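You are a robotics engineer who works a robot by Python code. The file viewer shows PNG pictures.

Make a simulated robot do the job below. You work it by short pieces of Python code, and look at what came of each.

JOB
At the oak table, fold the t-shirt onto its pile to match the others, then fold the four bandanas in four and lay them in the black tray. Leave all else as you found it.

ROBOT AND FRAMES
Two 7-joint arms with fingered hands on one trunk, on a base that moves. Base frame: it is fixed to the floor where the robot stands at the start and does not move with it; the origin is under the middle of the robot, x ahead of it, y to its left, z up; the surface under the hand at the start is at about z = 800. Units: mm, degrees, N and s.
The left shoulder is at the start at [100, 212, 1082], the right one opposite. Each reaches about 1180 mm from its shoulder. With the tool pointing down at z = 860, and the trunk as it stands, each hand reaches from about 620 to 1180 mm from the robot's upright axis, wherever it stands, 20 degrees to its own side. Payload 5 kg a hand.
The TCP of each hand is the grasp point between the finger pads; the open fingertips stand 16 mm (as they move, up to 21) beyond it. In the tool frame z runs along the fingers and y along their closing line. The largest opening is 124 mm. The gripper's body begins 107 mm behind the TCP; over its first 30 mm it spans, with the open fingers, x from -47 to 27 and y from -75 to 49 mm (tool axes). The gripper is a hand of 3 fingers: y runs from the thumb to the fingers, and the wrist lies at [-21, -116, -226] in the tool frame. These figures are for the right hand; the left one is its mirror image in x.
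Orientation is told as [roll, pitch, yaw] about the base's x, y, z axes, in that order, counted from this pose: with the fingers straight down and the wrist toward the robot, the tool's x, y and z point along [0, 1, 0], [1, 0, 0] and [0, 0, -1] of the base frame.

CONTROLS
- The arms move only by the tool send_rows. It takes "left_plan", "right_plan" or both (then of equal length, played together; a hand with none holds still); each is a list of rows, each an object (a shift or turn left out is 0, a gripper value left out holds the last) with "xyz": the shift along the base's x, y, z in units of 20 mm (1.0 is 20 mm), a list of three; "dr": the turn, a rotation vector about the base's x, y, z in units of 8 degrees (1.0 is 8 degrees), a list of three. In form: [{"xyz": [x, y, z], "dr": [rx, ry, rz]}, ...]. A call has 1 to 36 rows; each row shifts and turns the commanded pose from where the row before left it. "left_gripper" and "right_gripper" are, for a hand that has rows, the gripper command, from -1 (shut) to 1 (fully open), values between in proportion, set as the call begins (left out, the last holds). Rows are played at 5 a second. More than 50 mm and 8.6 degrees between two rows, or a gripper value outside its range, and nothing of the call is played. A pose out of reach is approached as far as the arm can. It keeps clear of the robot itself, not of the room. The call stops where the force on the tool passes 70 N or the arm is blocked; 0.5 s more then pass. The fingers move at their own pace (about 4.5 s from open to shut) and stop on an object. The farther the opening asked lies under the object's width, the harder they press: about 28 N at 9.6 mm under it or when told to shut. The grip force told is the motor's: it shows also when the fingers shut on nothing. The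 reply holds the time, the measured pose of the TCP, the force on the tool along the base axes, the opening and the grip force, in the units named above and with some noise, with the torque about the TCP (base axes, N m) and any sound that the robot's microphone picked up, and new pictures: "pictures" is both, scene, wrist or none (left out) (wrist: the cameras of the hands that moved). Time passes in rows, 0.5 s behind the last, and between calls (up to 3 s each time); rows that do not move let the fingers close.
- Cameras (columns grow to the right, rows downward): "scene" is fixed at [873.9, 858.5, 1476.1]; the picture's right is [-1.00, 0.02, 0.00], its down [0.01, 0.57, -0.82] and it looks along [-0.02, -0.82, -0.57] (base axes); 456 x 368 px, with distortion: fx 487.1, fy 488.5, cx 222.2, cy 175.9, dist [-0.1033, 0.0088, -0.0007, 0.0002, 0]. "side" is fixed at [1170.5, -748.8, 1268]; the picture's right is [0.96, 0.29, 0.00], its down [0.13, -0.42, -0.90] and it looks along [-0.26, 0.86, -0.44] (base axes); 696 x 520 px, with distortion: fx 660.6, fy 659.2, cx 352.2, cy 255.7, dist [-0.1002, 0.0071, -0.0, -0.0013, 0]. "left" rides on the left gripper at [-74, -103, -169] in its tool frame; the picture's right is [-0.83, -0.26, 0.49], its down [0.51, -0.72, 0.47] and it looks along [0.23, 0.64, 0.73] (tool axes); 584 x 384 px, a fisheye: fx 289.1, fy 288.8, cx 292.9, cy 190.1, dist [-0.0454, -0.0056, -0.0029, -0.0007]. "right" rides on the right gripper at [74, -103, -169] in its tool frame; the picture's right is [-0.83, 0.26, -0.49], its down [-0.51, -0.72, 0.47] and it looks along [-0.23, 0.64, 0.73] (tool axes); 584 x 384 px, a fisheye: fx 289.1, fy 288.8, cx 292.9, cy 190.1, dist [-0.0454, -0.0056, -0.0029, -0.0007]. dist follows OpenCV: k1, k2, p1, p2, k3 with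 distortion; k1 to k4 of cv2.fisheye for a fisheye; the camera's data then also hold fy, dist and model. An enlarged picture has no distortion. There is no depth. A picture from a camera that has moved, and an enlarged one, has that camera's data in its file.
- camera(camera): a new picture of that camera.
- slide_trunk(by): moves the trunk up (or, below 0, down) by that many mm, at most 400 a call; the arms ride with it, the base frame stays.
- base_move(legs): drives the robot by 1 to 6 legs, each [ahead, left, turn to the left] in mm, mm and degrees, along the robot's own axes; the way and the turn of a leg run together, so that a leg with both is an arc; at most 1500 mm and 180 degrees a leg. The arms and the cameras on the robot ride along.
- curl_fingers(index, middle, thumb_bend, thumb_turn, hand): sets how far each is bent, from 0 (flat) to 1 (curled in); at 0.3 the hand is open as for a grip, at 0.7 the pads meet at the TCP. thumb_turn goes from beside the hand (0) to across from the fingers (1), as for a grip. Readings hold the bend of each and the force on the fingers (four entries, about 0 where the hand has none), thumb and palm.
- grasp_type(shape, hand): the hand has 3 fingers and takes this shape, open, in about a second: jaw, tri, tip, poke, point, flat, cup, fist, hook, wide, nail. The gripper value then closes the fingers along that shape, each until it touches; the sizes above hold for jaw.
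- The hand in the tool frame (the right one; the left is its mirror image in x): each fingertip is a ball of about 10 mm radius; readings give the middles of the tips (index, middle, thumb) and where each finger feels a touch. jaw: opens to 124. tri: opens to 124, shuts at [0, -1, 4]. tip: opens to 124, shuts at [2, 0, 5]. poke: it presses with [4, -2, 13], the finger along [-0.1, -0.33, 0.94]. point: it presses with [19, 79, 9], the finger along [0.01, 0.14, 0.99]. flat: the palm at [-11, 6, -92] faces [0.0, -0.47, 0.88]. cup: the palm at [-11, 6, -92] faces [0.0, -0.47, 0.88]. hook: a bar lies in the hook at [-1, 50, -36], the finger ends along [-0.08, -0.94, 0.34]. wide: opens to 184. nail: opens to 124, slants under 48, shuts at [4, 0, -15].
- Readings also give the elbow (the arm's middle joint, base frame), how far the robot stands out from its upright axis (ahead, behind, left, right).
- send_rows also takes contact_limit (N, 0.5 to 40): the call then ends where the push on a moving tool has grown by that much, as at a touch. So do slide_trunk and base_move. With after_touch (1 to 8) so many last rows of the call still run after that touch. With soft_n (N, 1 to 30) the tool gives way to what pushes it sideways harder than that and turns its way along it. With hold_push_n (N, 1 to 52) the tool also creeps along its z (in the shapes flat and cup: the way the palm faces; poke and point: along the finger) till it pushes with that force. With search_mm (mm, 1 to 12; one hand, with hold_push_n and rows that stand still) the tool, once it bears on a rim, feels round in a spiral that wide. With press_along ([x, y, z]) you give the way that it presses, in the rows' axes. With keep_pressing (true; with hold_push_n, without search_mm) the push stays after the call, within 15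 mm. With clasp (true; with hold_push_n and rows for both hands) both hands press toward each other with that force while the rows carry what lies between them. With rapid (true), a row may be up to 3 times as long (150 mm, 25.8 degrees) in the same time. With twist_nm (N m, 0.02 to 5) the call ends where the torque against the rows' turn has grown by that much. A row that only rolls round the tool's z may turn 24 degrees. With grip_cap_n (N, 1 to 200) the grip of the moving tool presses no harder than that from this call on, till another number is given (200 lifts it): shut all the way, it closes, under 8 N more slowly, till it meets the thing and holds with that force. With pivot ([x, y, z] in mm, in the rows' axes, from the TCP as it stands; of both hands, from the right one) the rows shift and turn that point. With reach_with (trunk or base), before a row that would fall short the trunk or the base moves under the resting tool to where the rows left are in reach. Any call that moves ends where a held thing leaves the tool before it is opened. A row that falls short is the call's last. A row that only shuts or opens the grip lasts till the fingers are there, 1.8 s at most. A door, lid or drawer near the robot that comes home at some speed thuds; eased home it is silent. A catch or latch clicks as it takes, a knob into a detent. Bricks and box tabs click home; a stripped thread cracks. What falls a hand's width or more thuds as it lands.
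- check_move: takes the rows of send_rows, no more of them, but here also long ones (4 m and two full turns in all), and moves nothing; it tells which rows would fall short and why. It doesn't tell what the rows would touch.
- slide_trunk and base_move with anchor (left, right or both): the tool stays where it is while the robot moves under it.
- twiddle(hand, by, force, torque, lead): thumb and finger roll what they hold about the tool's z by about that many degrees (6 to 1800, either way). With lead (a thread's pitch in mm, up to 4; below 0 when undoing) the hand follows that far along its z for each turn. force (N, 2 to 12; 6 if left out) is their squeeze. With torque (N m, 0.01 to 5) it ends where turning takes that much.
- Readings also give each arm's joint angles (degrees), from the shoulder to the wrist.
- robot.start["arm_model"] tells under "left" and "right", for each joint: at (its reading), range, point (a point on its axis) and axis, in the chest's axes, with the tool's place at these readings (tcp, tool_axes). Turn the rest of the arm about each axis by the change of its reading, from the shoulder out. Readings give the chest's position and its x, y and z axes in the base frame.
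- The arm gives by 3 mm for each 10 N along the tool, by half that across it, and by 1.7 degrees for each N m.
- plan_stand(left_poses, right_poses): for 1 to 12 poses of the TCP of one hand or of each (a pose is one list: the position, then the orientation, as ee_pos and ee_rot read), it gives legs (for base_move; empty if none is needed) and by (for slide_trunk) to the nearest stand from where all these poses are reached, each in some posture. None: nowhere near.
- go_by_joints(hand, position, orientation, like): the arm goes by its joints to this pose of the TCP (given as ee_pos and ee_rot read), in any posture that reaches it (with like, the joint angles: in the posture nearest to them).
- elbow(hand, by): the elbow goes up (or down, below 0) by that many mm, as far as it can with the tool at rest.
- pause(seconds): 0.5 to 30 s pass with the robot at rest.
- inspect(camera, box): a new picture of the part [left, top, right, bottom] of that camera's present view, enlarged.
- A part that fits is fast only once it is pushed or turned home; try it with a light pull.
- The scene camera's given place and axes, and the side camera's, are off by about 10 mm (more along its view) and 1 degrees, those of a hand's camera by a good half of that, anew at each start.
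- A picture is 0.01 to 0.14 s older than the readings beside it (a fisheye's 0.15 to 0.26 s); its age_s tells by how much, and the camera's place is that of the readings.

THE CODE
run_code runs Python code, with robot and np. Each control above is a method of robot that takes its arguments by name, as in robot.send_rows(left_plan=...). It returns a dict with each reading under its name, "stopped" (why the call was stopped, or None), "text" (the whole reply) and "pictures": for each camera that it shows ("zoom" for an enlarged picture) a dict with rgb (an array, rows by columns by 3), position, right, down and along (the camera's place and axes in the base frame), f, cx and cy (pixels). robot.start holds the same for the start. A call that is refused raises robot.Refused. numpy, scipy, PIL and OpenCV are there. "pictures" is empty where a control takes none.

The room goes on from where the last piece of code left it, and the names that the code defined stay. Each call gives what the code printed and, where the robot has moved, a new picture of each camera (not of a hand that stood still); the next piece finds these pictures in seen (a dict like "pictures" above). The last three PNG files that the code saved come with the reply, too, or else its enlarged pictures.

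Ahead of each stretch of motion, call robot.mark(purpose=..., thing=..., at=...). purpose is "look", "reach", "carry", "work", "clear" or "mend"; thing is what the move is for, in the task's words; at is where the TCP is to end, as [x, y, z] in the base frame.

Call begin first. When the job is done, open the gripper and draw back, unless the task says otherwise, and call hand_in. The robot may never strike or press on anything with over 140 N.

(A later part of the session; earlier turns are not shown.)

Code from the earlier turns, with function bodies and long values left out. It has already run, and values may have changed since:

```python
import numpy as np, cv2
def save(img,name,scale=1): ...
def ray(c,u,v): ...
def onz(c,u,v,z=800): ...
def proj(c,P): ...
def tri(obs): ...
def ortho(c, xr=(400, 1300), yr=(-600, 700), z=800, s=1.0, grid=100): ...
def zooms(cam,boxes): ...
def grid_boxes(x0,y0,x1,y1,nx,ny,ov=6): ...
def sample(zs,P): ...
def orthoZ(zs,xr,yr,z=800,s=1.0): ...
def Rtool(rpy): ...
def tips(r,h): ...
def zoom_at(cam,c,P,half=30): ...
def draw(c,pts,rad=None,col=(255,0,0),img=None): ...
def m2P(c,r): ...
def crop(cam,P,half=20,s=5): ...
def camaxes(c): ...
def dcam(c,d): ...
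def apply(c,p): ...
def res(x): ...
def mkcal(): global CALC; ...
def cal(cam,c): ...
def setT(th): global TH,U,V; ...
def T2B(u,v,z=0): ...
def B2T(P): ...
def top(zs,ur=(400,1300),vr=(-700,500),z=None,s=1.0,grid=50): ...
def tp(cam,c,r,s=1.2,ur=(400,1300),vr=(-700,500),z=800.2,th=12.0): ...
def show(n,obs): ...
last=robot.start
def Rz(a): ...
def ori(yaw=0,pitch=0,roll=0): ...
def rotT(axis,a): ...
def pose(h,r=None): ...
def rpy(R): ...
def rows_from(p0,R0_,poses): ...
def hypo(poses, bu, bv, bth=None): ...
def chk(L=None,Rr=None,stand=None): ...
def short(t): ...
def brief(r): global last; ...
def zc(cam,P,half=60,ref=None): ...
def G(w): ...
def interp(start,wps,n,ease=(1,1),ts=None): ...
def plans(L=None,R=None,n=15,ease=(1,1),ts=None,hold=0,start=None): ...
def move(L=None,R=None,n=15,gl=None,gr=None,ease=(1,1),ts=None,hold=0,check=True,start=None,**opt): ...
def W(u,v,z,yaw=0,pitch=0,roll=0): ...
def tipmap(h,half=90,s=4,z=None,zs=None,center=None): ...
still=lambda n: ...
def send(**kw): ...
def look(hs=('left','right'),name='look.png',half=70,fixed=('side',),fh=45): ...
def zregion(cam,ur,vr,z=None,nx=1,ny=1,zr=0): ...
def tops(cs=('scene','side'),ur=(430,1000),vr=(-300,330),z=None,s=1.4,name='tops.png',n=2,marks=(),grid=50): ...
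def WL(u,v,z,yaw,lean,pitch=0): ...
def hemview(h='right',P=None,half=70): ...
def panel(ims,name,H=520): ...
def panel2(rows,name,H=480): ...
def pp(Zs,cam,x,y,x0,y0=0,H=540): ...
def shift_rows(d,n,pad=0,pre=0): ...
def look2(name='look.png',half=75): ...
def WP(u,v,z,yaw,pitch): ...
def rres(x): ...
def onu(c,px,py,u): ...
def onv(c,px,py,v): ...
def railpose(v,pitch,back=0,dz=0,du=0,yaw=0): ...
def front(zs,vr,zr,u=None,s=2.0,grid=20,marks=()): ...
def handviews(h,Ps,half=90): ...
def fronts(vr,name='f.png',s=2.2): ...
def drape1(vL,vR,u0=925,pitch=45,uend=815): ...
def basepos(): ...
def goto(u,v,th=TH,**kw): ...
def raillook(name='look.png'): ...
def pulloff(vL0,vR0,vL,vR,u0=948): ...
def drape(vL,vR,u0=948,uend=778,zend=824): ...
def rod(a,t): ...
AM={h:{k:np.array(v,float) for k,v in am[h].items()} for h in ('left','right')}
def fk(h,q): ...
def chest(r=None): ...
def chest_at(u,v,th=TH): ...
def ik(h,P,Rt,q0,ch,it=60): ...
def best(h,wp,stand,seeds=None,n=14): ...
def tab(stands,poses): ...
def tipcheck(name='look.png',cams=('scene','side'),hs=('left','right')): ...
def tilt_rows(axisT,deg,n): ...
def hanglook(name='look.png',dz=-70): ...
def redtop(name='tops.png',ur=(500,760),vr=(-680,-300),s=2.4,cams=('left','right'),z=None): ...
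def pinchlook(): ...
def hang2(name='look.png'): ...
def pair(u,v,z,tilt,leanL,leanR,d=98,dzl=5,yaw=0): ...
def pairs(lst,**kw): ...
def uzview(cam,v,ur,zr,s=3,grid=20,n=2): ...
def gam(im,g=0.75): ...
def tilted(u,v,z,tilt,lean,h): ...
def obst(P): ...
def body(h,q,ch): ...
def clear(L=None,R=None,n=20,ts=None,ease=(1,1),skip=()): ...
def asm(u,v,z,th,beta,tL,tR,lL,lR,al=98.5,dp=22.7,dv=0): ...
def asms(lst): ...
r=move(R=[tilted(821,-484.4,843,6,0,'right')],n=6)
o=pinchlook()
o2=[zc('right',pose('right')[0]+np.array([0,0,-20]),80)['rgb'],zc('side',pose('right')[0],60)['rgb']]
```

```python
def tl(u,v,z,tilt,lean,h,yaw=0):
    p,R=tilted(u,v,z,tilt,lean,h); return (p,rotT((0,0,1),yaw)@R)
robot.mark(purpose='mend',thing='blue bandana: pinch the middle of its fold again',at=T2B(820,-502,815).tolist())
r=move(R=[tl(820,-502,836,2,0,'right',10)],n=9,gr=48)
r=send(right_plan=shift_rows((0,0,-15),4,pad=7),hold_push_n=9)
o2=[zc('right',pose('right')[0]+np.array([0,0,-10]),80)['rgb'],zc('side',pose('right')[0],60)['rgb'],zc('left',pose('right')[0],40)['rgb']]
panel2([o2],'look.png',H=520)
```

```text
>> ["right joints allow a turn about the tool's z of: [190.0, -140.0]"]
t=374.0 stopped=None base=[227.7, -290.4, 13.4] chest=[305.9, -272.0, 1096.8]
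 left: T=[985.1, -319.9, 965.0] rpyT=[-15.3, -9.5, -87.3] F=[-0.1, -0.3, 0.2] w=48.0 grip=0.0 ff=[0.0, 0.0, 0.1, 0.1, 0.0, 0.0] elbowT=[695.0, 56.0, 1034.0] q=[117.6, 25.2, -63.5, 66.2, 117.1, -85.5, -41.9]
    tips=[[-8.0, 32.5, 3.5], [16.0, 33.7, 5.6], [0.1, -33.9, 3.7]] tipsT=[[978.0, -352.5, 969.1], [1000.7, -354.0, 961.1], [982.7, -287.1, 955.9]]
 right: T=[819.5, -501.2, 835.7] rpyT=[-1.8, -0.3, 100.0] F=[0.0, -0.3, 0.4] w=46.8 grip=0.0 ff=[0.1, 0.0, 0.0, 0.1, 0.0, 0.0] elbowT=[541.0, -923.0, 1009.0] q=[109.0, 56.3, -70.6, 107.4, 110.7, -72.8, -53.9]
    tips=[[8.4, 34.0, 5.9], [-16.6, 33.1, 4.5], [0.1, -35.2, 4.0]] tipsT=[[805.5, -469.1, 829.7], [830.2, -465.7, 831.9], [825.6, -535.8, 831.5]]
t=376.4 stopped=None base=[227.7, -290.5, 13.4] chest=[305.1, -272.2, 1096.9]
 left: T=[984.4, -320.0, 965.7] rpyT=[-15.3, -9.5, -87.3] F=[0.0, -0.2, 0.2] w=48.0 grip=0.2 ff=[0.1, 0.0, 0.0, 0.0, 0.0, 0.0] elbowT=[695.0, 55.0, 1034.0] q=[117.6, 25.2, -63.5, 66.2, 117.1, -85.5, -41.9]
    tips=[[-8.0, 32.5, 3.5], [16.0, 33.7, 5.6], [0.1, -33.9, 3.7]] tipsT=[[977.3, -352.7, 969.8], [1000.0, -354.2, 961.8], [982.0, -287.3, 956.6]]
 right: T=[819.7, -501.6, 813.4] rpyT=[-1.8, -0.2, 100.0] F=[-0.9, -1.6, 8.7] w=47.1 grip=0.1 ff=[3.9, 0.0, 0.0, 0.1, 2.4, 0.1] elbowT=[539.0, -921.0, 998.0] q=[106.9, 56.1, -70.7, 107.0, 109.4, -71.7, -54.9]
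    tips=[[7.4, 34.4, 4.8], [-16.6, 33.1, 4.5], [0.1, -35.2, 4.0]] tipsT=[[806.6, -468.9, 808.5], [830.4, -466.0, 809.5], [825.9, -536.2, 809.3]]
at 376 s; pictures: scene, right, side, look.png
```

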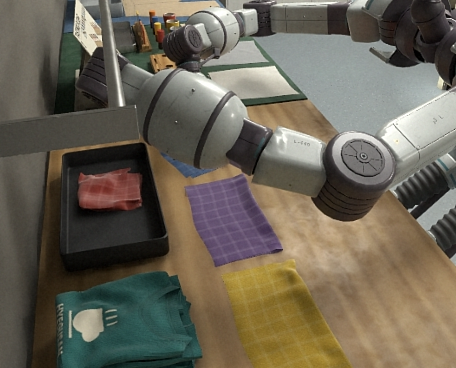

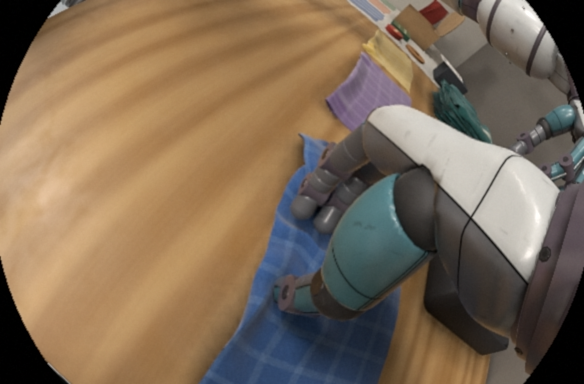

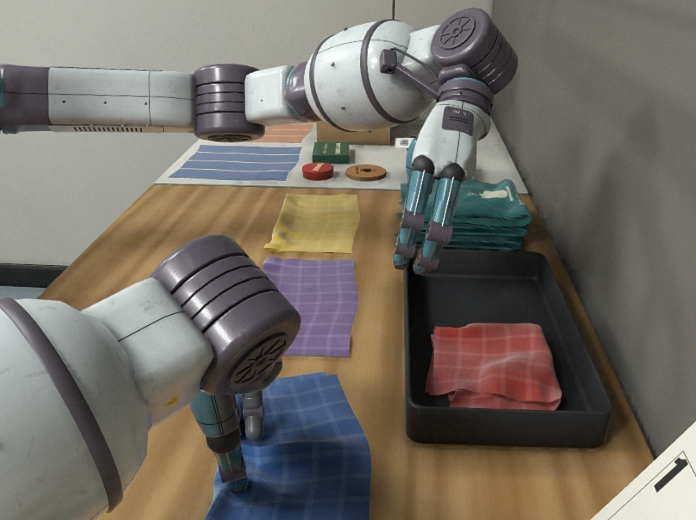

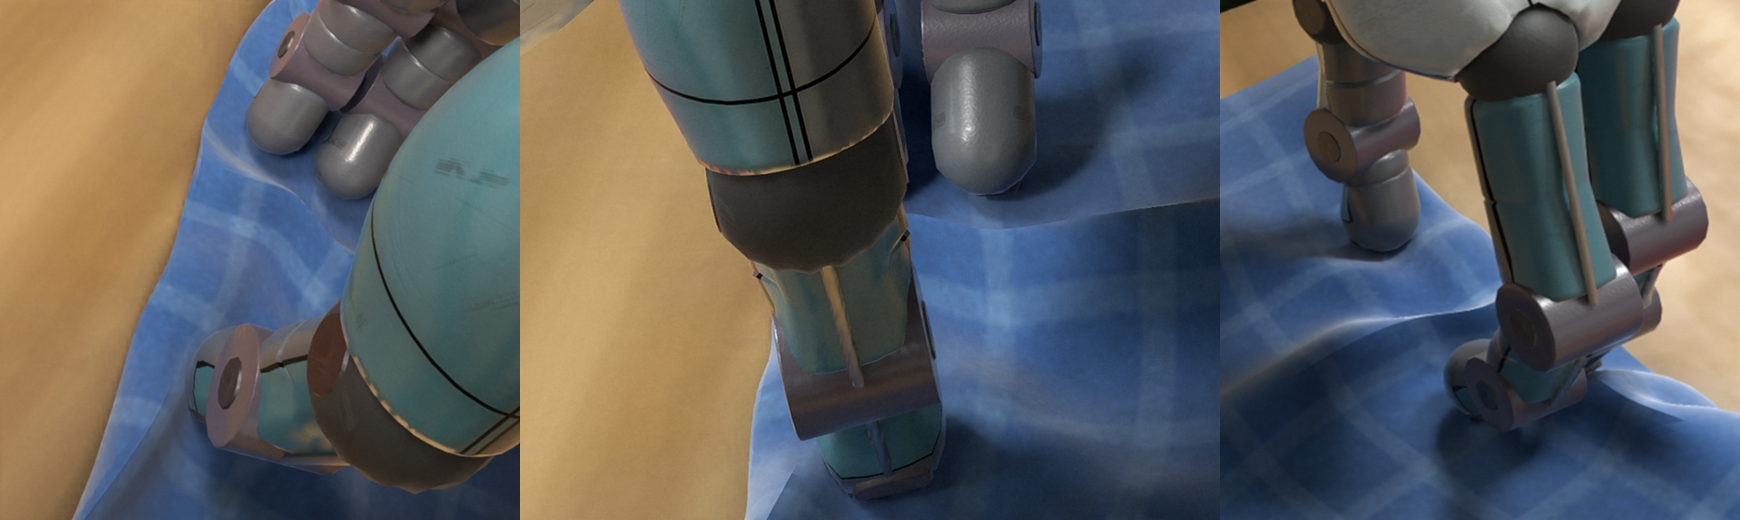

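```python
robot.mark(purpose='work',thing='blue bandana: pinch up the middle of its fold',at=T2B(820,-502,814).tolist())
r=send(right_plan=still(11),right_gripper=-1,hold_push_n=8)
o2=[zc('right',pose('right')[0]+np.array([0,0,-10]),80)['rgb'],zc('side',pose('right')[0],60)['rgb'],zc('left',pose('right')[0],40)['rgb']]
panel2([o2],'look.png',H=520)
redtop(ur=(750,980),vr=(-660,-320),s=3,cams=('left',),z=803,name='c.png')
```

```text
t=380.8 stopped=None base=[227.8, -290.5, 13.4] chest=[305.2, -272.1, 1096.9]
 left: T=[984.5, -320.0, 965.6] rpyT=[-15.3, -9.5, -87.3] F=[0.1, -0.2, 0.3] w=48.0 grip=0.0 ff=[0.0, 0.1, 0.1, 0.0, 0.0, 0.0] elbowT=[695.0, 55.0, 1034.0] q=[117.6, 25.2, -63.5, 66.2, 117.1, -85.5, -41.9]
    tips=[[-8.0, 32.5, 3.5], [16.0, 33.7, 5.6], [0.1, -33.9, 3.7]] tipsT=[[977.4, -352.6, 969.7], [1000.1, -354.1, 961.7], [982.1, -287.2, 956.5]]
 right: T=[820.0, -501.6, 814.2] rpyT=[-1.9, -0.2, 100.0] F=[0.7, -1.0, 8.7] w=0.0 grip=28.1 ff=[0.0, 0.0, 0.0, 0.1, 0.0, 0.1] elbowT=[539.0, -923.0, 998.0] q=[106.9, 56.2, -70.6, 107.1, 109.2, -71.7, -54.8]
    tips=[[6.7, 5.9, 5.5], [-17.2, 3.4, 5.1], [-0.1, -13.4, 4.0]] tipsT=[[812.6, -496.9, 808.5], [836.5, -495.2, 809.7], [822.6, -514.8, 810.2]]
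at 381 s; pictures: scene, right, side, look.png, c.png
```

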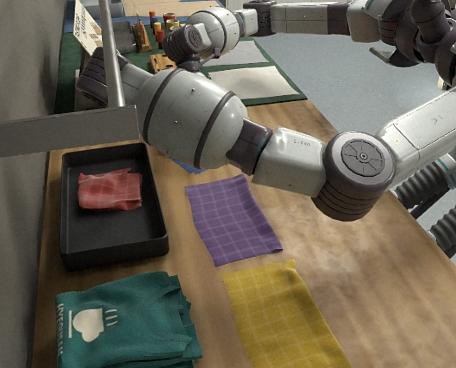

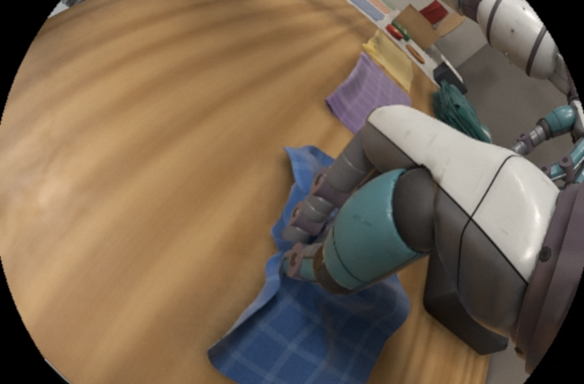

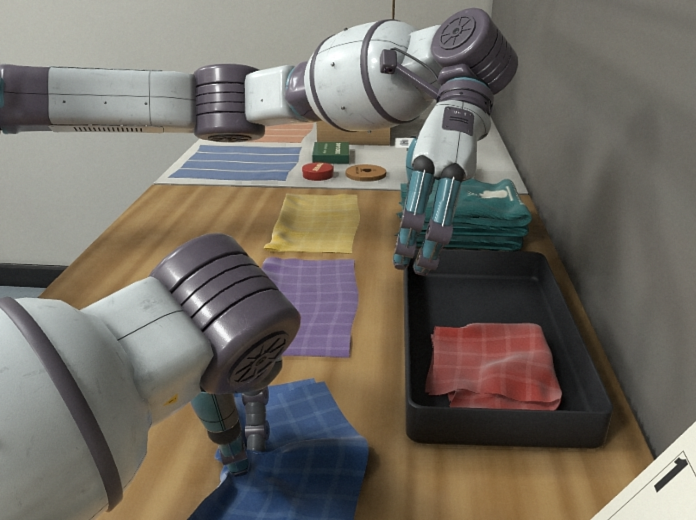

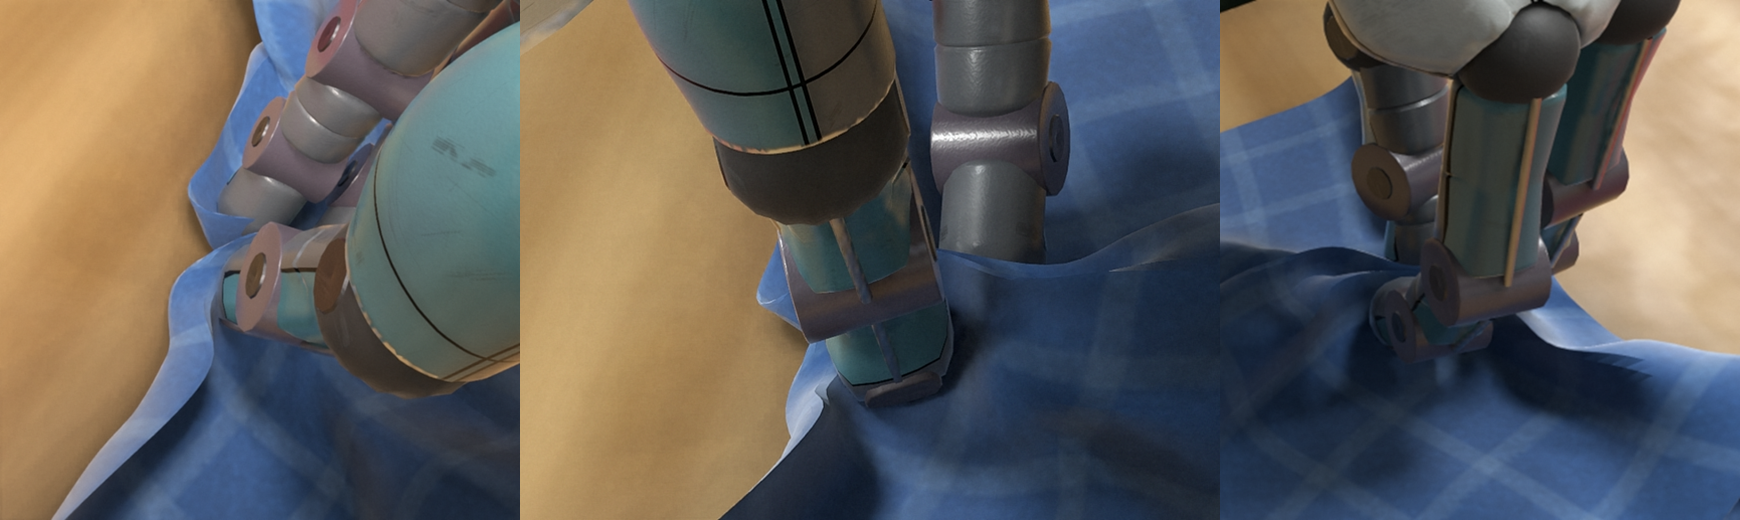

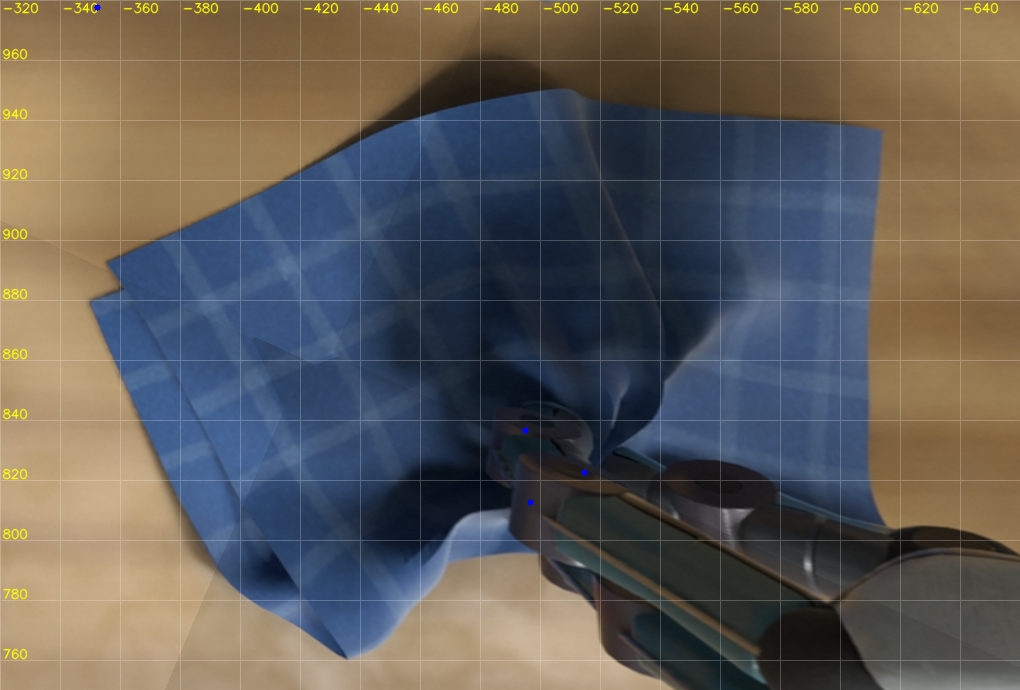

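```python
def asm2(u,v,z,th,tR,tL,lR,lL,al=95,dp=0,dv=0,beta=0):
    t,b=np.radians(th),np.radians(beta)
    off=al*np.array([np.cos(t),0,-np.sin(t)])+dp*np.array([-np.sin(t)*np.cos(b),-np.sin(b),-np.cos(t)*np.cos(b)])+np.array([0,dv,0])
    return tilted(u+off[0],v+off[1],z+off[2]+5,tL,lL,'left'),tilted(u,v,z,tR,lR,'right')
for u in (760,800,840):
  for v in (-490,-430):
    L,R=asm2(u,v,1040,42,-35,-42,0,0)
    print(u,v); clear([L],[tl(820,-500,900,-8,0,'right',7),R],n=14)
```

```text
760 -490
left err 0.0 margin 26 {'rail': (82, 'wrist', 2)} q [117.0, 13.0, -69.0, 72.0, 127.0, -89.0, -14.0]
right err 0.0 margin 20 {'table': (23, 'fing', 0)} q [122.0, 50.0, -69.0, 96.0, 138.0, -95.0, -21.0]
760 -430
left err 0.0 margin 24 {'rail': (82, 'wrist', 2)} q [117.0, 19.0, -68.0, 76.0, 128.0, -91.0, -14.0]
right err 0.0 margin 23 {'table': (23, 'fing', 0)} q [123.0, 45.0, -69.0, 97.0, 137.0, -91.0, -17.0]
800 -490
left err 0.0 margin 22 {'rail': (82, 'wrist', 1)} q [119.0, 9.0, -68.0, 62.0, 127.0, -93.0, -18.0]
right err 0.0 margin 17 {'rail': (69, 'wrist', 13), 'table': (22, 'fing', 0)} q [123.0, 46.0, -69.0, 89.0, 137.0, -98.0, -24.0]
800 -430
left err 0.0 margin 20 {'rail': (82, 'wrist', 1)} q [118.0, 15.0, -68.0, 66.0, 128.0, -95.0, -19.0]
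right err 0.0 margin 21 {'rail': (69, 'wrist', 13), 'table': (23, 'fing', 0)} q [123.0, 41.0, -70.0, 89.0, 136.0, -94.0, -20.0]
840 -490
left err 0.0 margin 18 {'rail': (82, 'wrist', 0)} q [121.0, 5.0, -68.0, 50.0, 126.0, -97.0, -24.0]
right err 0.0 margin 14 {'rail': (42, 'wrist', 13), 'table': (22, 'fing', 0), 'sign': (86, 'fore', 13)} q [124.0, 42.0, -70.0, 81.0, 135.0, -101.0, -26.0]
840 -430
left err 0.0 margin 16 {'rail': (82, 'wrist', 0)} q [120.0, 11.0, -68.0, 55.0, 127.0, -99.0, -24.0]
right err 0.0 margin 18 {'rail': (42, 'wrist', 13), 'table': (23, 'fing', 0)} q [124.0, 38.0, -70.0, 82.0, 135.0, -97.0, -23.0]
at 381 s; pictures: none, as the robot has not moved
```

```python
robot.mark(purpose='work',thing='blue bandana: lift it by the middle so that it folds',at=T2B(805,-480,1040).tolist())
r=move(R=[tl(824,-500,880,-4,0,'right',9),tl(820,-492,970,-22,0,'right',4),tl(805,-480,1040,-35,0,'right',0)],n=15,hold=2)
def hang3(name='look.png',h='right',d=(50,0,-90)):
    m=pose(h)[0]+T2B(*d); o=[]
    for cam,half in (('left',90),('right',120),('scene',50),('side',130)):
        try: o.append(zc(cam,m,half)['rgb'])
        except Exception as e: print(cam,e)
    panel2([o[:2],o[2:]],name,H=540)
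hang3()
```

```text
>> ["right joints allow a turn about the tool's z of: [180.0, -50.0]"]
t=384.3 stopped=None base=[227.7, -290.5, 13.4] chest=[306.1, -272.1, 1096.3]
 left: T=[985.1, -320.1, 965.2] rpyT=[-15.3, -9.5, -87.3] F=[-0.1, -0.3, 0.2] w=48.0 grip=0.0 ff=[0.1, 0.0, 0.1, 0.1, 0.0, 0.0] elbowT=[695.0, 55.0, 1034.0] q=[117.7, 25.2, -63.5, 66.2, 117.1, -85.5, -41.9]
    tips=[[-8.0, 32.5, 3.5], [16.0, 33.7, 5.6], [0.1, -33.9, 3.7]] tipsT=[[978.0, -352.7, 969.3], [1000.7, -354.2, 961.3], [982.7, -287.3, 956.1]]
 right: T=[805.4, -480.6, 1036.2] rpyT=[34.9, 0.3, 90.1] F=[0.2, -0.2, 0.1] w=0.0 grip=28.3 ff=[0.0, 0.0, 0.0, 0.1, 0.1, 0.0] elbowT=[621.0, -856.0, 1076.0] q=[122.8, 44.8, -69.6, 88.4, 136.0, -97.6, -23.4]
    tips=[[6.7, 5.9, 5.5], [-18.2, 2.5, 4.9], [-0.1, -13.4, 4.0]] tipsT=[[796.8, -474.8, 1035.5], [817.5, -478.2, 1021.8], [803.2, -494.1, 1032.9]]
at 385 s; pictures: scene, right, side, look.png
```

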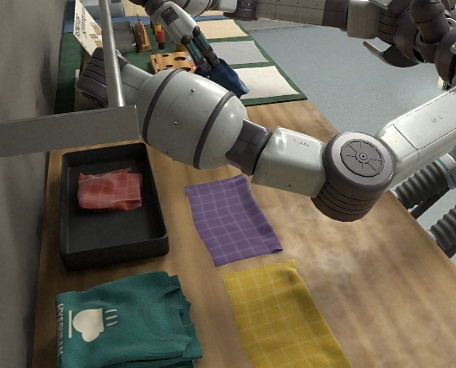

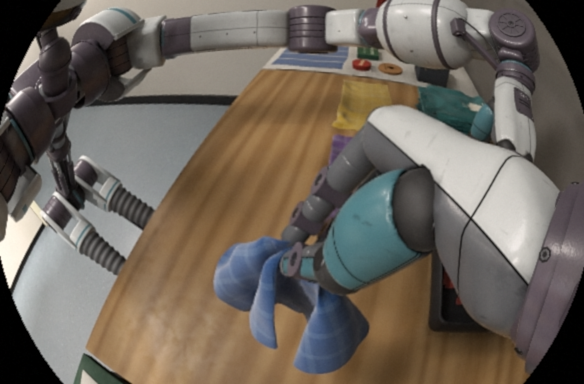

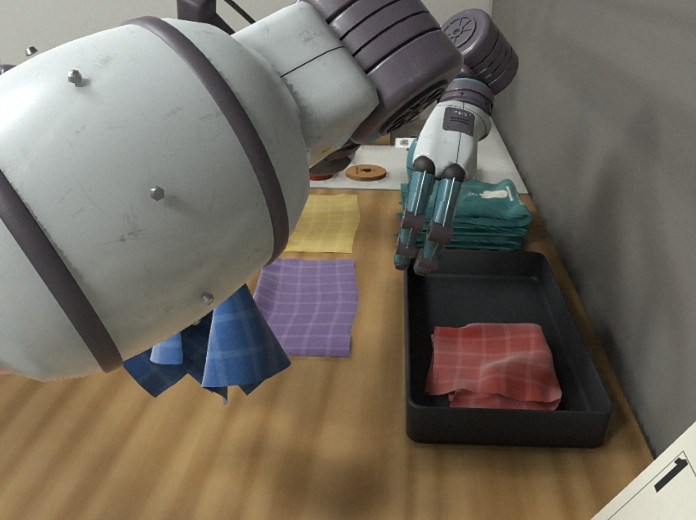

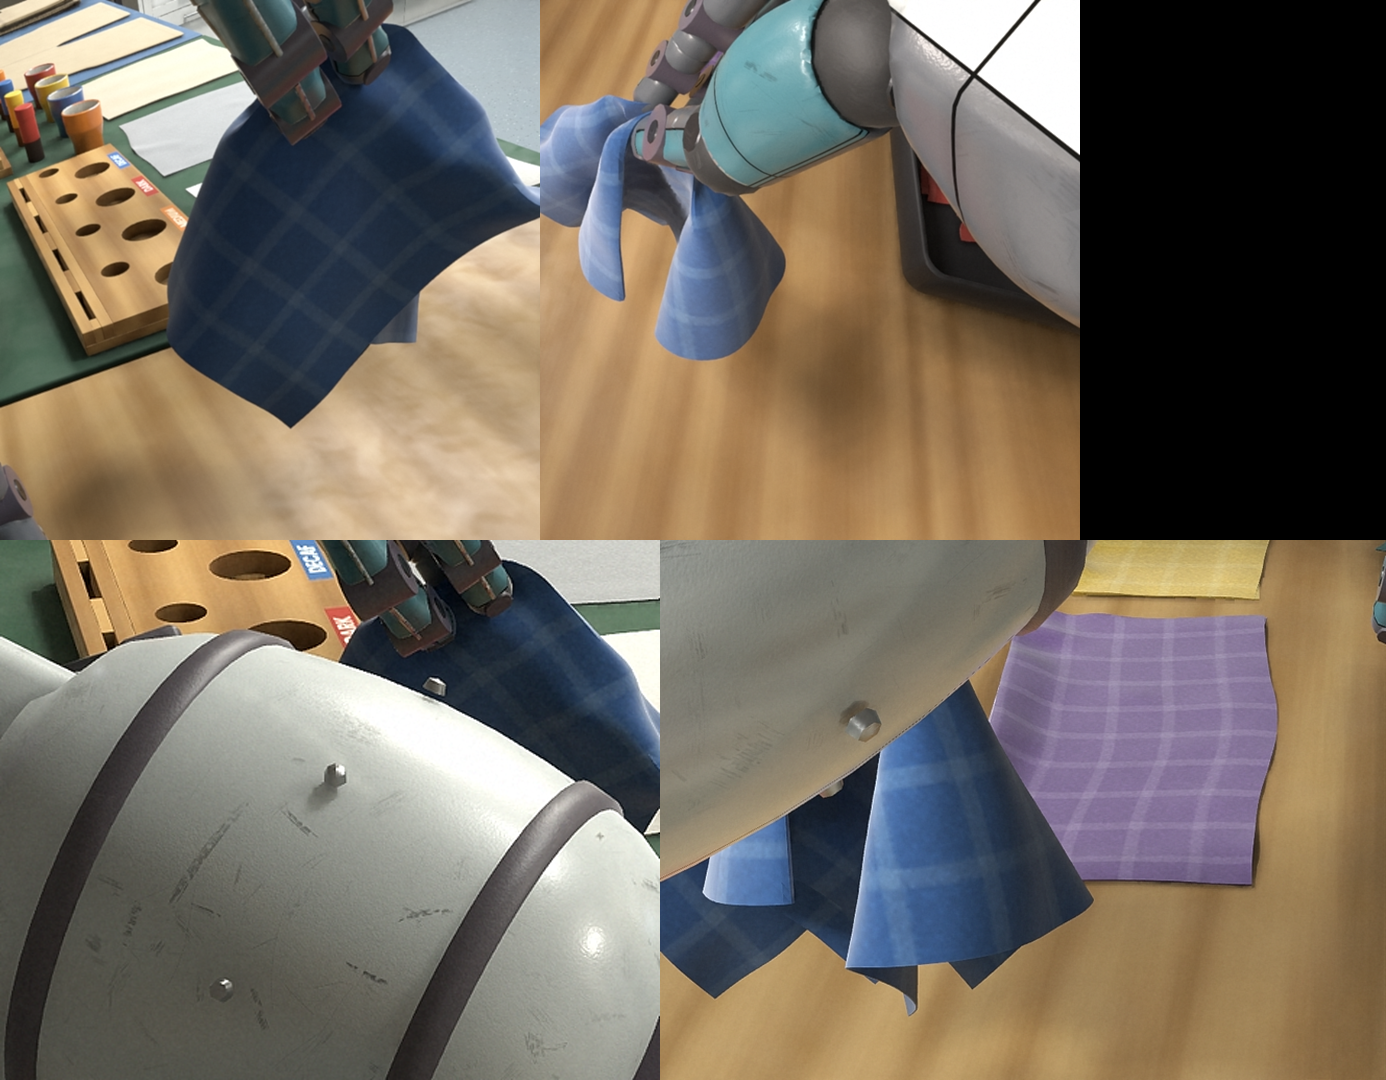

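```python
P0=pose('right')[0]
A=zc('left',P0+T2B(0,0,-95),105); B=zc('right',P0+T2B(0,-10,-80),95); C=zc('side',P0+T2B(0,0,-130),110)
for im,nm in ((A,'a.png'),(B,'b.png'),(C,'c.png')):
    x=(255*(im['rgb']/255.)**0.6).astype(np.uint8); print(x.shape); save(x,nm)
```

```text
(584, 584, 3)
(584, 584, 3)
(517, 696, 3)
at 385 s; pictures: a.png, b.png, c.png
```

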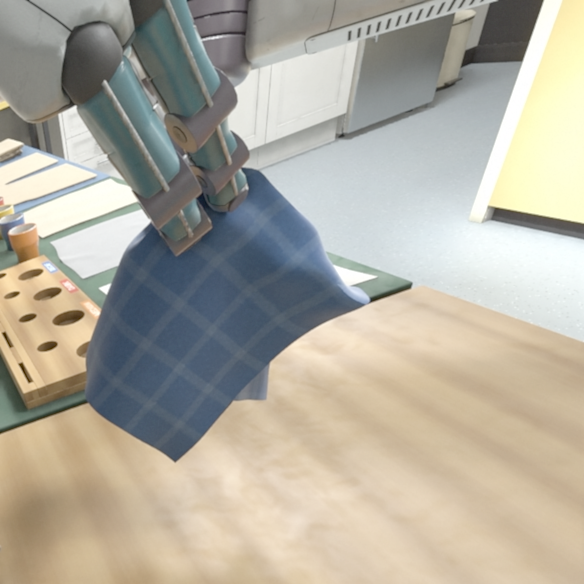

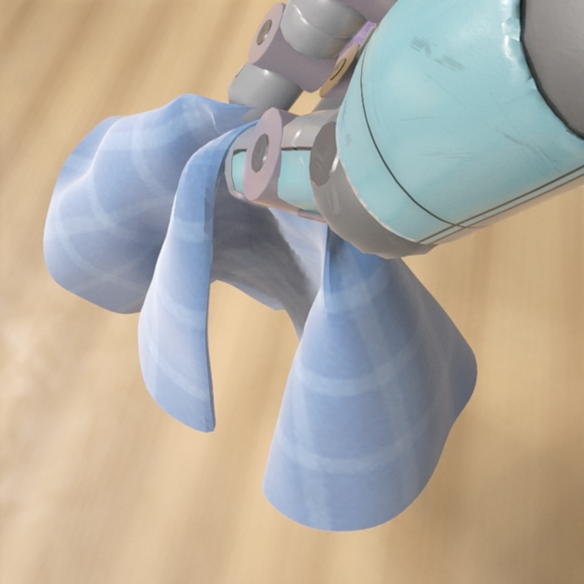

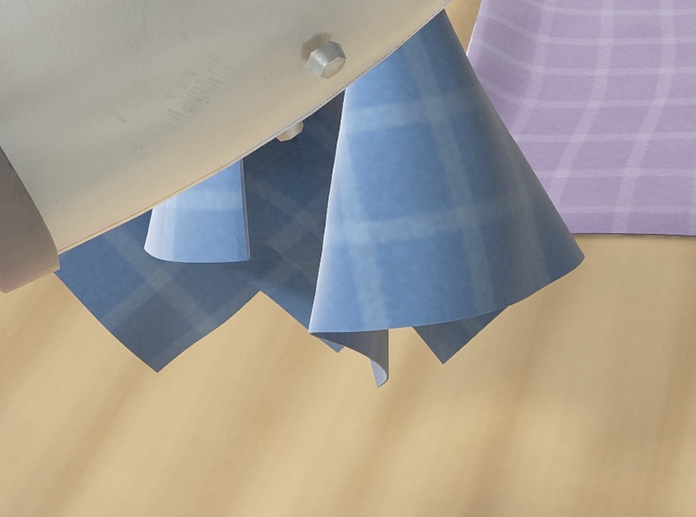

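```python
show('top-left open corner',[(A,176,461),(C,443,363)])
show('right fold end',[(A,266,400),(B,213,432),(C,248,260)])
show('right fold end b',[(B,213,432),(C,248,260)])
show('cone +u',[(A,87,400),(C,584,258)])
show('cone +u b',[(B,477,370),(C,584,258)])
show('cone stripe a',[(B,338,530),(C,372,330)])
show('cone stripe b',[(B,425,480),(C,490,311)])
show('cone left',[(B,265,490),(C,309,331)])
def epi(c1,p,c2,zs=(800,830,860,890,920,950,980,1010)):
    o,d=ray(c1,*p); 
    for z in zs:
        P=o+d*(z-o[2])/d[2]; print(z,np.round(B2T(P)),np.round(proj(c2,[P])[0]))
print('side (157,370) in A'); epi(C,(157,370),A)
print('in B'); epi(C,(157,370),B)
print('side (380,385) in A'); epi(C,(380,385),A)
print('side (338,352) in A'); epi(C,(338,352),A)
```

```text
top-left open corner [ 827.1 -473.5  861.3] [1.1 1.1]
right fold end [ 770.5 -503.5  892.3] [29.5 38.1 22. ]
right fold end b [ 796.2 -547.1  950.2] [0.5 0.5]
cone +u [ 879.8 -501.   923.7] [0.7 0.7]
cone +u b [ 879.3 -500.   922.4] [1. 1.]
cone stripe a [ 836.5 -561.4  940.6] [2.6 2.6]
cone stripe b [ 862.1 -540.4  932.7] [1.3 1.3]
cone left [ 814.5 -556.   934.3] [0.1 0.1]
side (157,370) in A
800 [ 703. -409.  800.] [381. 519.]
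830 [ 720. -446.  830.] [330. 467.]
860 [ 737. -483.  860.] [281. 418.]
890 [ 754. -521.  890.] [235. 371.]
920 [ 771. -558.  920.] [191. 326.]
950 [ 788. -595.  950.] [149. 284.]
980 [ 806. -632.  980.] [109. 243.]
1010 [ 823. -670. 1010.] [ 71. 205.]
in B
800 [ 703. -409.  800.] [167. 188.]
830 [ 720. -446.  830.] [164. 231.]
860 [ 737. -483.  860.] [160. 287.]
890 [ 754. -521.  890.] [155. 361.]
920 [ 771. -558.  920.] [147. 463.]
950 [ 788. -595.  950.] [137. 616.]
980 [ 806. -632.  980.] [119. 868.]
1010 [ 823. -670. 1010.] [  84. 1359.]
side (380,385) in A
800 [ 787. -411.  800.] [268. 553.]
830 [ 799. -448.  830.] [227. 499.]
860 [ 810. -485.  860.] [189. 448.]
890 [ 822. -522.  890.] [152. 399.]
920 [ 834. -559.  920.] [117. 352.]
950 [ 845. -596.  950.] [ 83. 307.]
980 [ 857. -634.  980.] [ 51. 265.]
1010 [ 869. -671. 1010.] [ 21. 224.]
side (338,352) in A
800 [ 767. -393.  800.] [310. 562.]
830 [ 780. -431.  830.] [265. 505.]
860 [ 793. -470.  860.] [221. 451.]
890 [ 806. -508.  890.] [180. 400.]
920 [ 819. -546.  920.] [141. 352.]
950 [ 832. -584.  950.] [104. 306.]
980 [ 845. -623.  980.] [ 69. 263.]
1010 [ 858. -661. 1010.] [ 36. 221.]
at 385 s; pictures: none, as the robot has not moved
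```

```python
Pc=T2B(842,-522,965)
B=zc('right',Pc,58); C=zc('side',Pc,70)
def enh(im,g=1.0,clip=3.0):
    lab=cv2.cvtColor(im,cv2.COLOR_RGB2LAB); lab[...,0]=cv2.createCLAHE(clip,(4,4)).apply(lab[...,0]); return cv2.cvtColor(lab,cv2.COLOR_LAB2RGB)
def gridded(im,k=2,step=50):
    x=cv2.resize(im,None,fx=k,fy=k,interpolation=cv2.INTER_CUBIC)
    for a in range(0,im.shape[1],step):
        cv2.line(x,(int(a*k),0),(int(a*k),8),(255,255,0),1); cv2.putText(x,str(a),(int(a*k)+2,20),0,0.45,(255,0,0),1,cv2.LINE_AA)
    for a in range(0,im.shape[0],step):
        cv2.line(x,(0,int(a*k)),(8,int(a*k)),(255,255,0),1); cv2.putText(x,str(a),(10,int(a*k)+4),0,0.45,(255,0,0),1,cv2.LINE_AA)
    return x
save(gridded(enh(B['rgb']),2),'b.png'); save(gridded(enh(C['rgb']),2),'c.png')
```

```text
at 385 s; pictures: b.png, c.png
```

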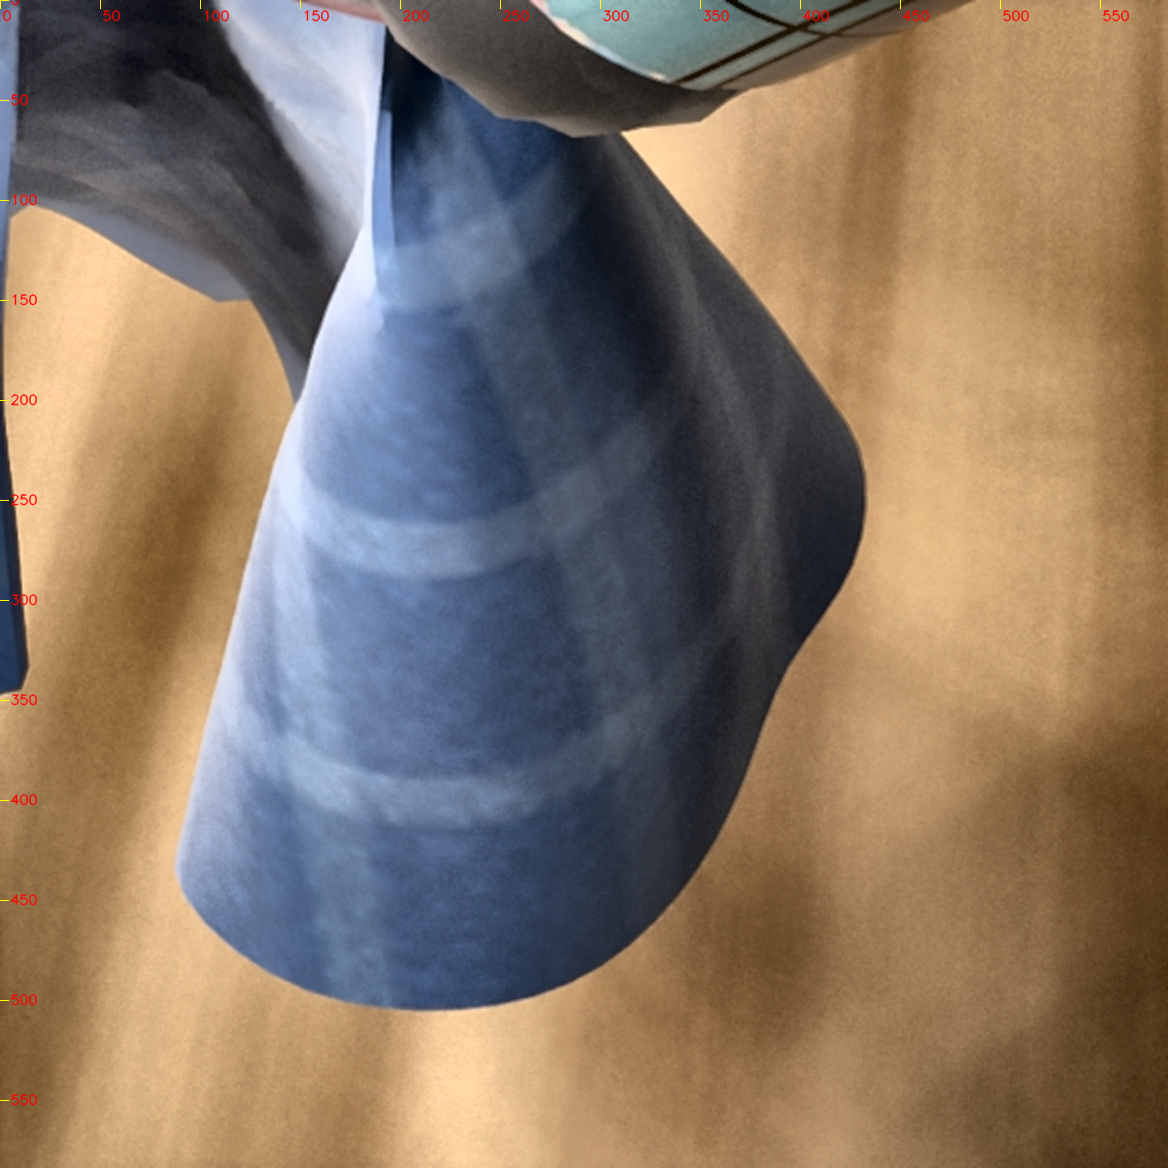

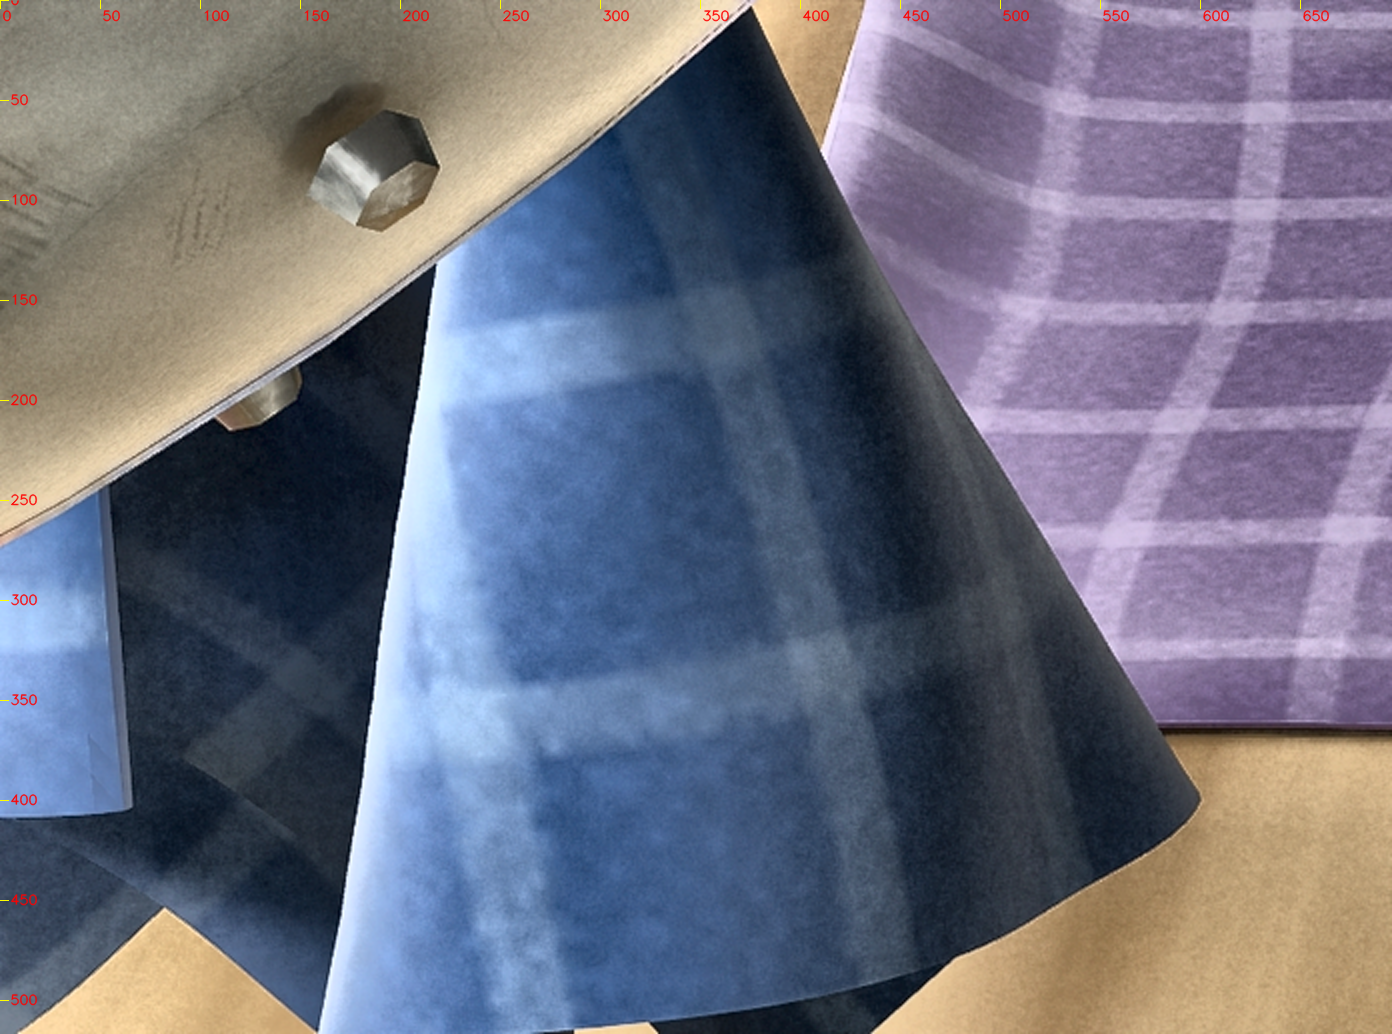

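```python
pts={}
pts['b0']=show('b edge',[(B,330,458),(C,445,489)])
pts['b1']=show('b x1',[(B,311,367),(C,415,338)])
pts['b2']=show('b x2',[(B,283,248),(C,358,163)])
pts['a0']=show('a edge',[(B,180,502),(C,267,517)])
pts['a1']=show('a x1',[(B,160,392),(C,240,365)])
pts['a2']=show('a x2',[(B,143,250),(C,213,188)])
pts['c0']=show('c edge',[(B,385,350),(C,537,447)])
pts['c1']=show('c x1',[(B,378,262),(C,503,310)])
for a,b in (('b0','b1'),('b1','b2'),('a0','a1'),('a1','a2'),('a0','b0'),('a1','b1'),('a2','b2'),('b0','c0'),('b1','c1')): print(a,b,round(np.linalg.norm(pts[a]-pts[b]),1))
print(np.linalg.norm(pts['b0']-P0),np.linalg.norm(pts['a0']-P0),np.linalg.norm(pts['c0']-P0))
save(gridded(enh(zc('left',T2B(850,-490,930),50)['rgb']),2),'a.png')
```

```text
b edge [ 860.9 -546.9  936.2] [0.7 0.7]
b x1 [ 854.5 -536.9  959.7] [1.3 1.3]
b x2 [ 844.9 -525.6  987.3] [0.3 0.3]
a edge [ 834.1 -561.6  939.8] [0.7 0.7]
a x1 [ 827.7 -548.3  960.7] [0.8 0.8]
a x2 [ 821.  -531.5  984.7] [0.6 0.6]
c edge [ 871.2 -523.9  928.6] [1.9 1.9]
c x1 [ 865.2 -513.8  950.7] [1. 1.]
b0 b1 26.3
b1 b2 31.3
a0 a1 25.6
a1 a2 30.1
a0 b0 30.7
a1 b1 29.1
a2 b2 24.8
b0 c0 26.3
b1 c1 27.0
132.1866565416706 129.11657058611053 133.35986708109505
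at 385 s; pictures: a.png
```

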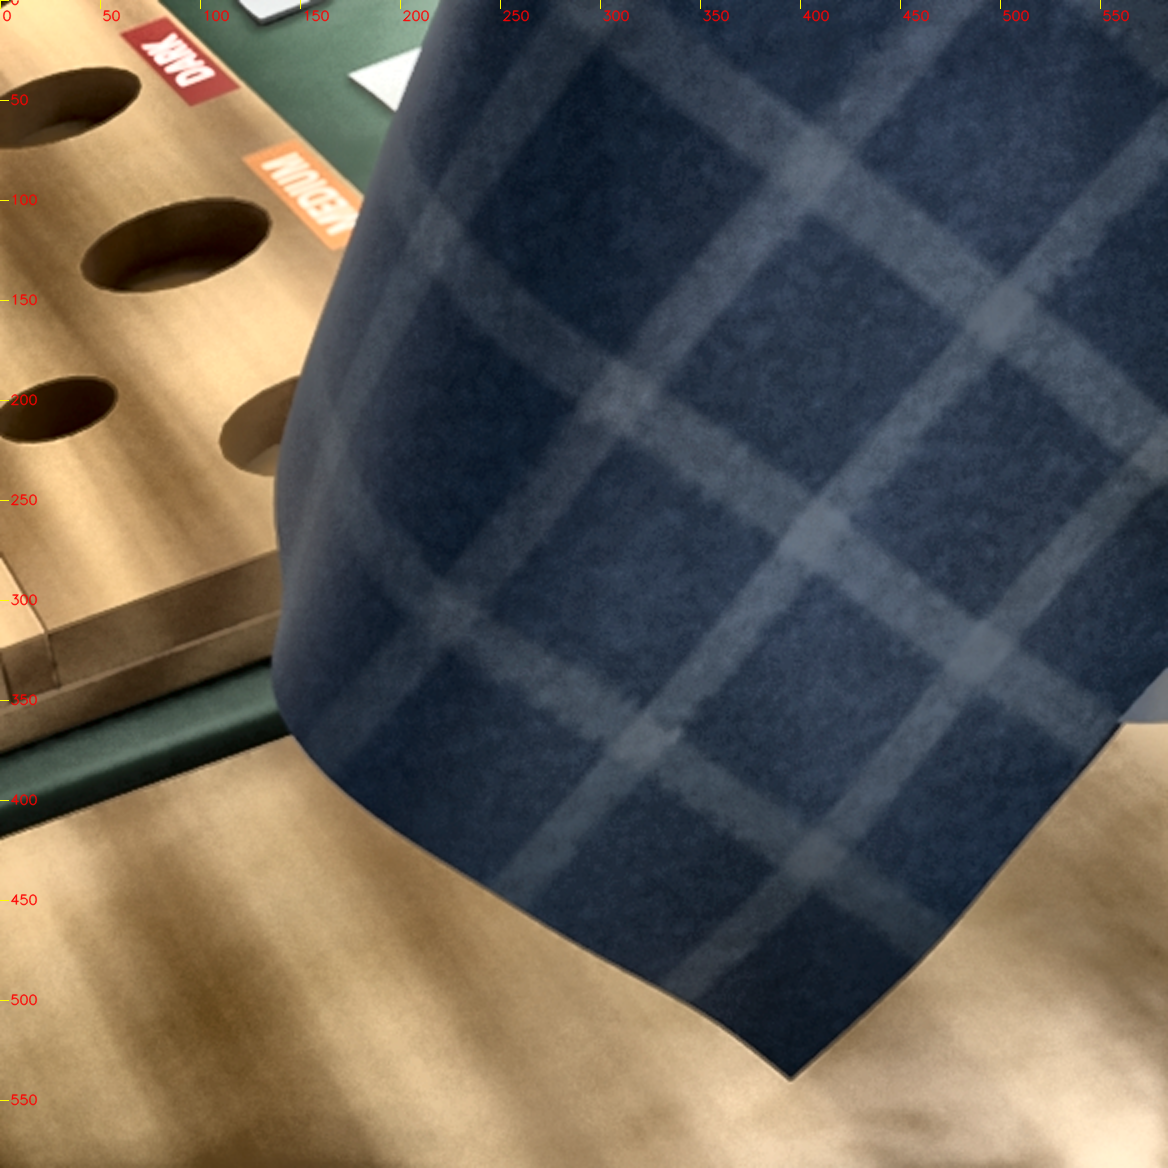

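```python
def both(L=None,R=None,n=14,ts=None,ease=(1,1),start=None,q0=None,verbose=True):
    ch=chest(); qs={h:np.array((q0 or {}).get(h,last[h+'_joint angles']),float) for h in ('left','right')}
    st={h:(start or {}).get(h) or pose(h) for h in qs}
    path={h:(interp(st[h],w,n,ease,ts) if w is not None else [st[h]]*n) for h,w in (('left',L),('right',R))}
    mn=(999,); mg={h:999 for h in qs}; er={h:0 for h in qs}; res={}
    for i in range(n):
        bd={}
        for h in qs:
            qs[h],ep,_,_=ik(h,*path[h][i],qs[h],ch); lo,hi=AM[h]['range'].T; er[h]=max(er[h],ep)
            mg[h]=min(mg[h],np.minimum(qs[h]-lo,hi-qs[h]).min()); bd[h]=body(h,qs[h],ch)
            for nm,P,r_ in bd[h]:
                for k,d in obst(P).items():
                    if (h,k) not in res or d-r_<res[h,k][0]: res[h,k]=(d-r_,nm,i)
        for a in bd['left']:
            for b in bd['right']:
                d=np.linalg.norm(a[1]-b[1])-a[2]-b[2]
                if d<mn[0]: mn=(round(d),a[0],b[0],i)
    if verbose: print('hand-hand',mn,'margin',{h:round(mg[h]) for h in mg},'err',{h:round(er[h],1) for h in er},{k[0][0]+':'+k[1]:(round(v[0]),v[1],v[2]) for k,v in res.items() if v[0]<60})
    return qs,{h:path[h][-1] for h in path}
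def gripL(Rp,az,slope,tilt,dist=88,back=0):
    a,s,t=np.radians([az,slope,-tilt]); hdir=np.array([np.cos(a),np.sin(a),0])
    p=np.array(Rp)+dist*(hdir*np.cos(s)-np.array([0,0,np.sin(s)]))+back*(hdir*np.sin(t)+np.array([0,0,np.cos(t)]))
    return tl(p[0],p[1],p[2]+5,tilt,0,'left',az)
for yaw,tR,Rp in ((40,-15,(790,-420,1040)),(25,-15,(790,-400,1040)),(10,-15,(780,-380,1040)),(0,-15,(770,-360,1040)),(25,-25,(790,-400,1040))):
    R=tl(*Rp,tR,0,'right',yaw); L0=gripL(Rp,-47+yaw,48,-45,back=60); L=gripL(Rp,-47+yaw,48,-45)
    print(yaw,tR,Rp); qs,_=both([L0,L],[R,R],ts=[0.75,1]); print({h:np.round(q).tolist() for h,q in qs.items()})
    print('   ',short(robot.check_move(**plans([L0,L],[R,R],16,ts=[0.75,1]))['text']))
```

```text
40 -15 (790, -420, 1040)
hand-hand (45, 'fing', 'thumb', 11) margin {'left': 10, 'right': 6} err {'left': np.float64(0.0), 'right': np.float64(0.0)} {'l:rail': (50, 'fore', 5)}
{'left': [117.0, 14.0, -68.0, 66.0, 130.0, -100.0, -20.0], 'right': [124.0, 34.0, -66.0, 91.0, 131.0, -109.0, -52.0]}
    every row is in reach
25 -15 (790, -400, 1040)
hand-hand (34, 'fore', 'palm', 9) margin {'left': 0, 'right': 16} err {'left': np.float64(0.0), 'right': np.float64(0.0)} {'l:rail': (45, 'fore', 5)}
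{'left': [123.0, 9.0, -77.0, 58.0, 137.0, -109.0, -34.0], 'right': [124.0, 36.0, -67.0, 94.0, 129.0, -99.0, -41.0]}
    every row is in reach
10 -15 (780, -380, 1040)
hand-hand (-11, 'fore', 'palm', 9) margin {'left': 0, 'right': 18} err {'left': np.float64(3.6), 'right': np.float64(0.0)} {'l:rail': (43, 'fore', 5)}
{'left': [141.0, 3.0, -114.0, 57.0, 163.0, -109.0, -59.0], 'right': [125.0, 40.0, -68.0, 100.0, 126.0, -88.0, -28.0]}
    left hand would fall short: row 11 (row 11: joint 5, 6 at its end (1 is at the shoulder); short by 4.0 mm and 3.0 degrees; another posture of the arm reaches the last pose; with reach_with the robot looks for a place from which the rows are in reach)
0 -15 (770, -360, 1040)
hand-hand (-28, 'fore', 'palm', 10) margin {'left': 0, 'right': 18} err {'left': np.float64(8.9), 'right': np.float64(0.0)} {'l:rail': (41, 'wrist', 4)}
{'left': [144.0, 2.0, -118.0, 61.0, 163.0, -112.0, -67.0], 'right': [126.0, 41.0, -69.0, 104.0, 122.0, -81.0, -18.0]}
    left hand would fall short: row 11 (row 11: joint 5, 6 at its end (1 is at the shoulder); short by 9.0 mm and 6.0 degrees; another posture of the arm reaches the last pose; with reach_with the robot looks for a place from which the rows are in reach)
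25 -25 (790, -400, 1040)
hand-hand (18, 'fore', 'palm', 9) margin {'left': 0, 'right': 11} err {'left': np.float64(0.0), 'right': np.float64(0.0)} {'l:rail': (45, 'fore', 5), 'r:rail': (58, 'wrist', 9)}
{'left': [123.0, 9.0, -77.0, 58.0, 137.0, -109.0, -34.0], 'right': [124.0, 33.0, -69.0, 88.0, 133.0, -104.0, -38.0]}
    every row is in reach
at 385 s; pictures: scene, side
```

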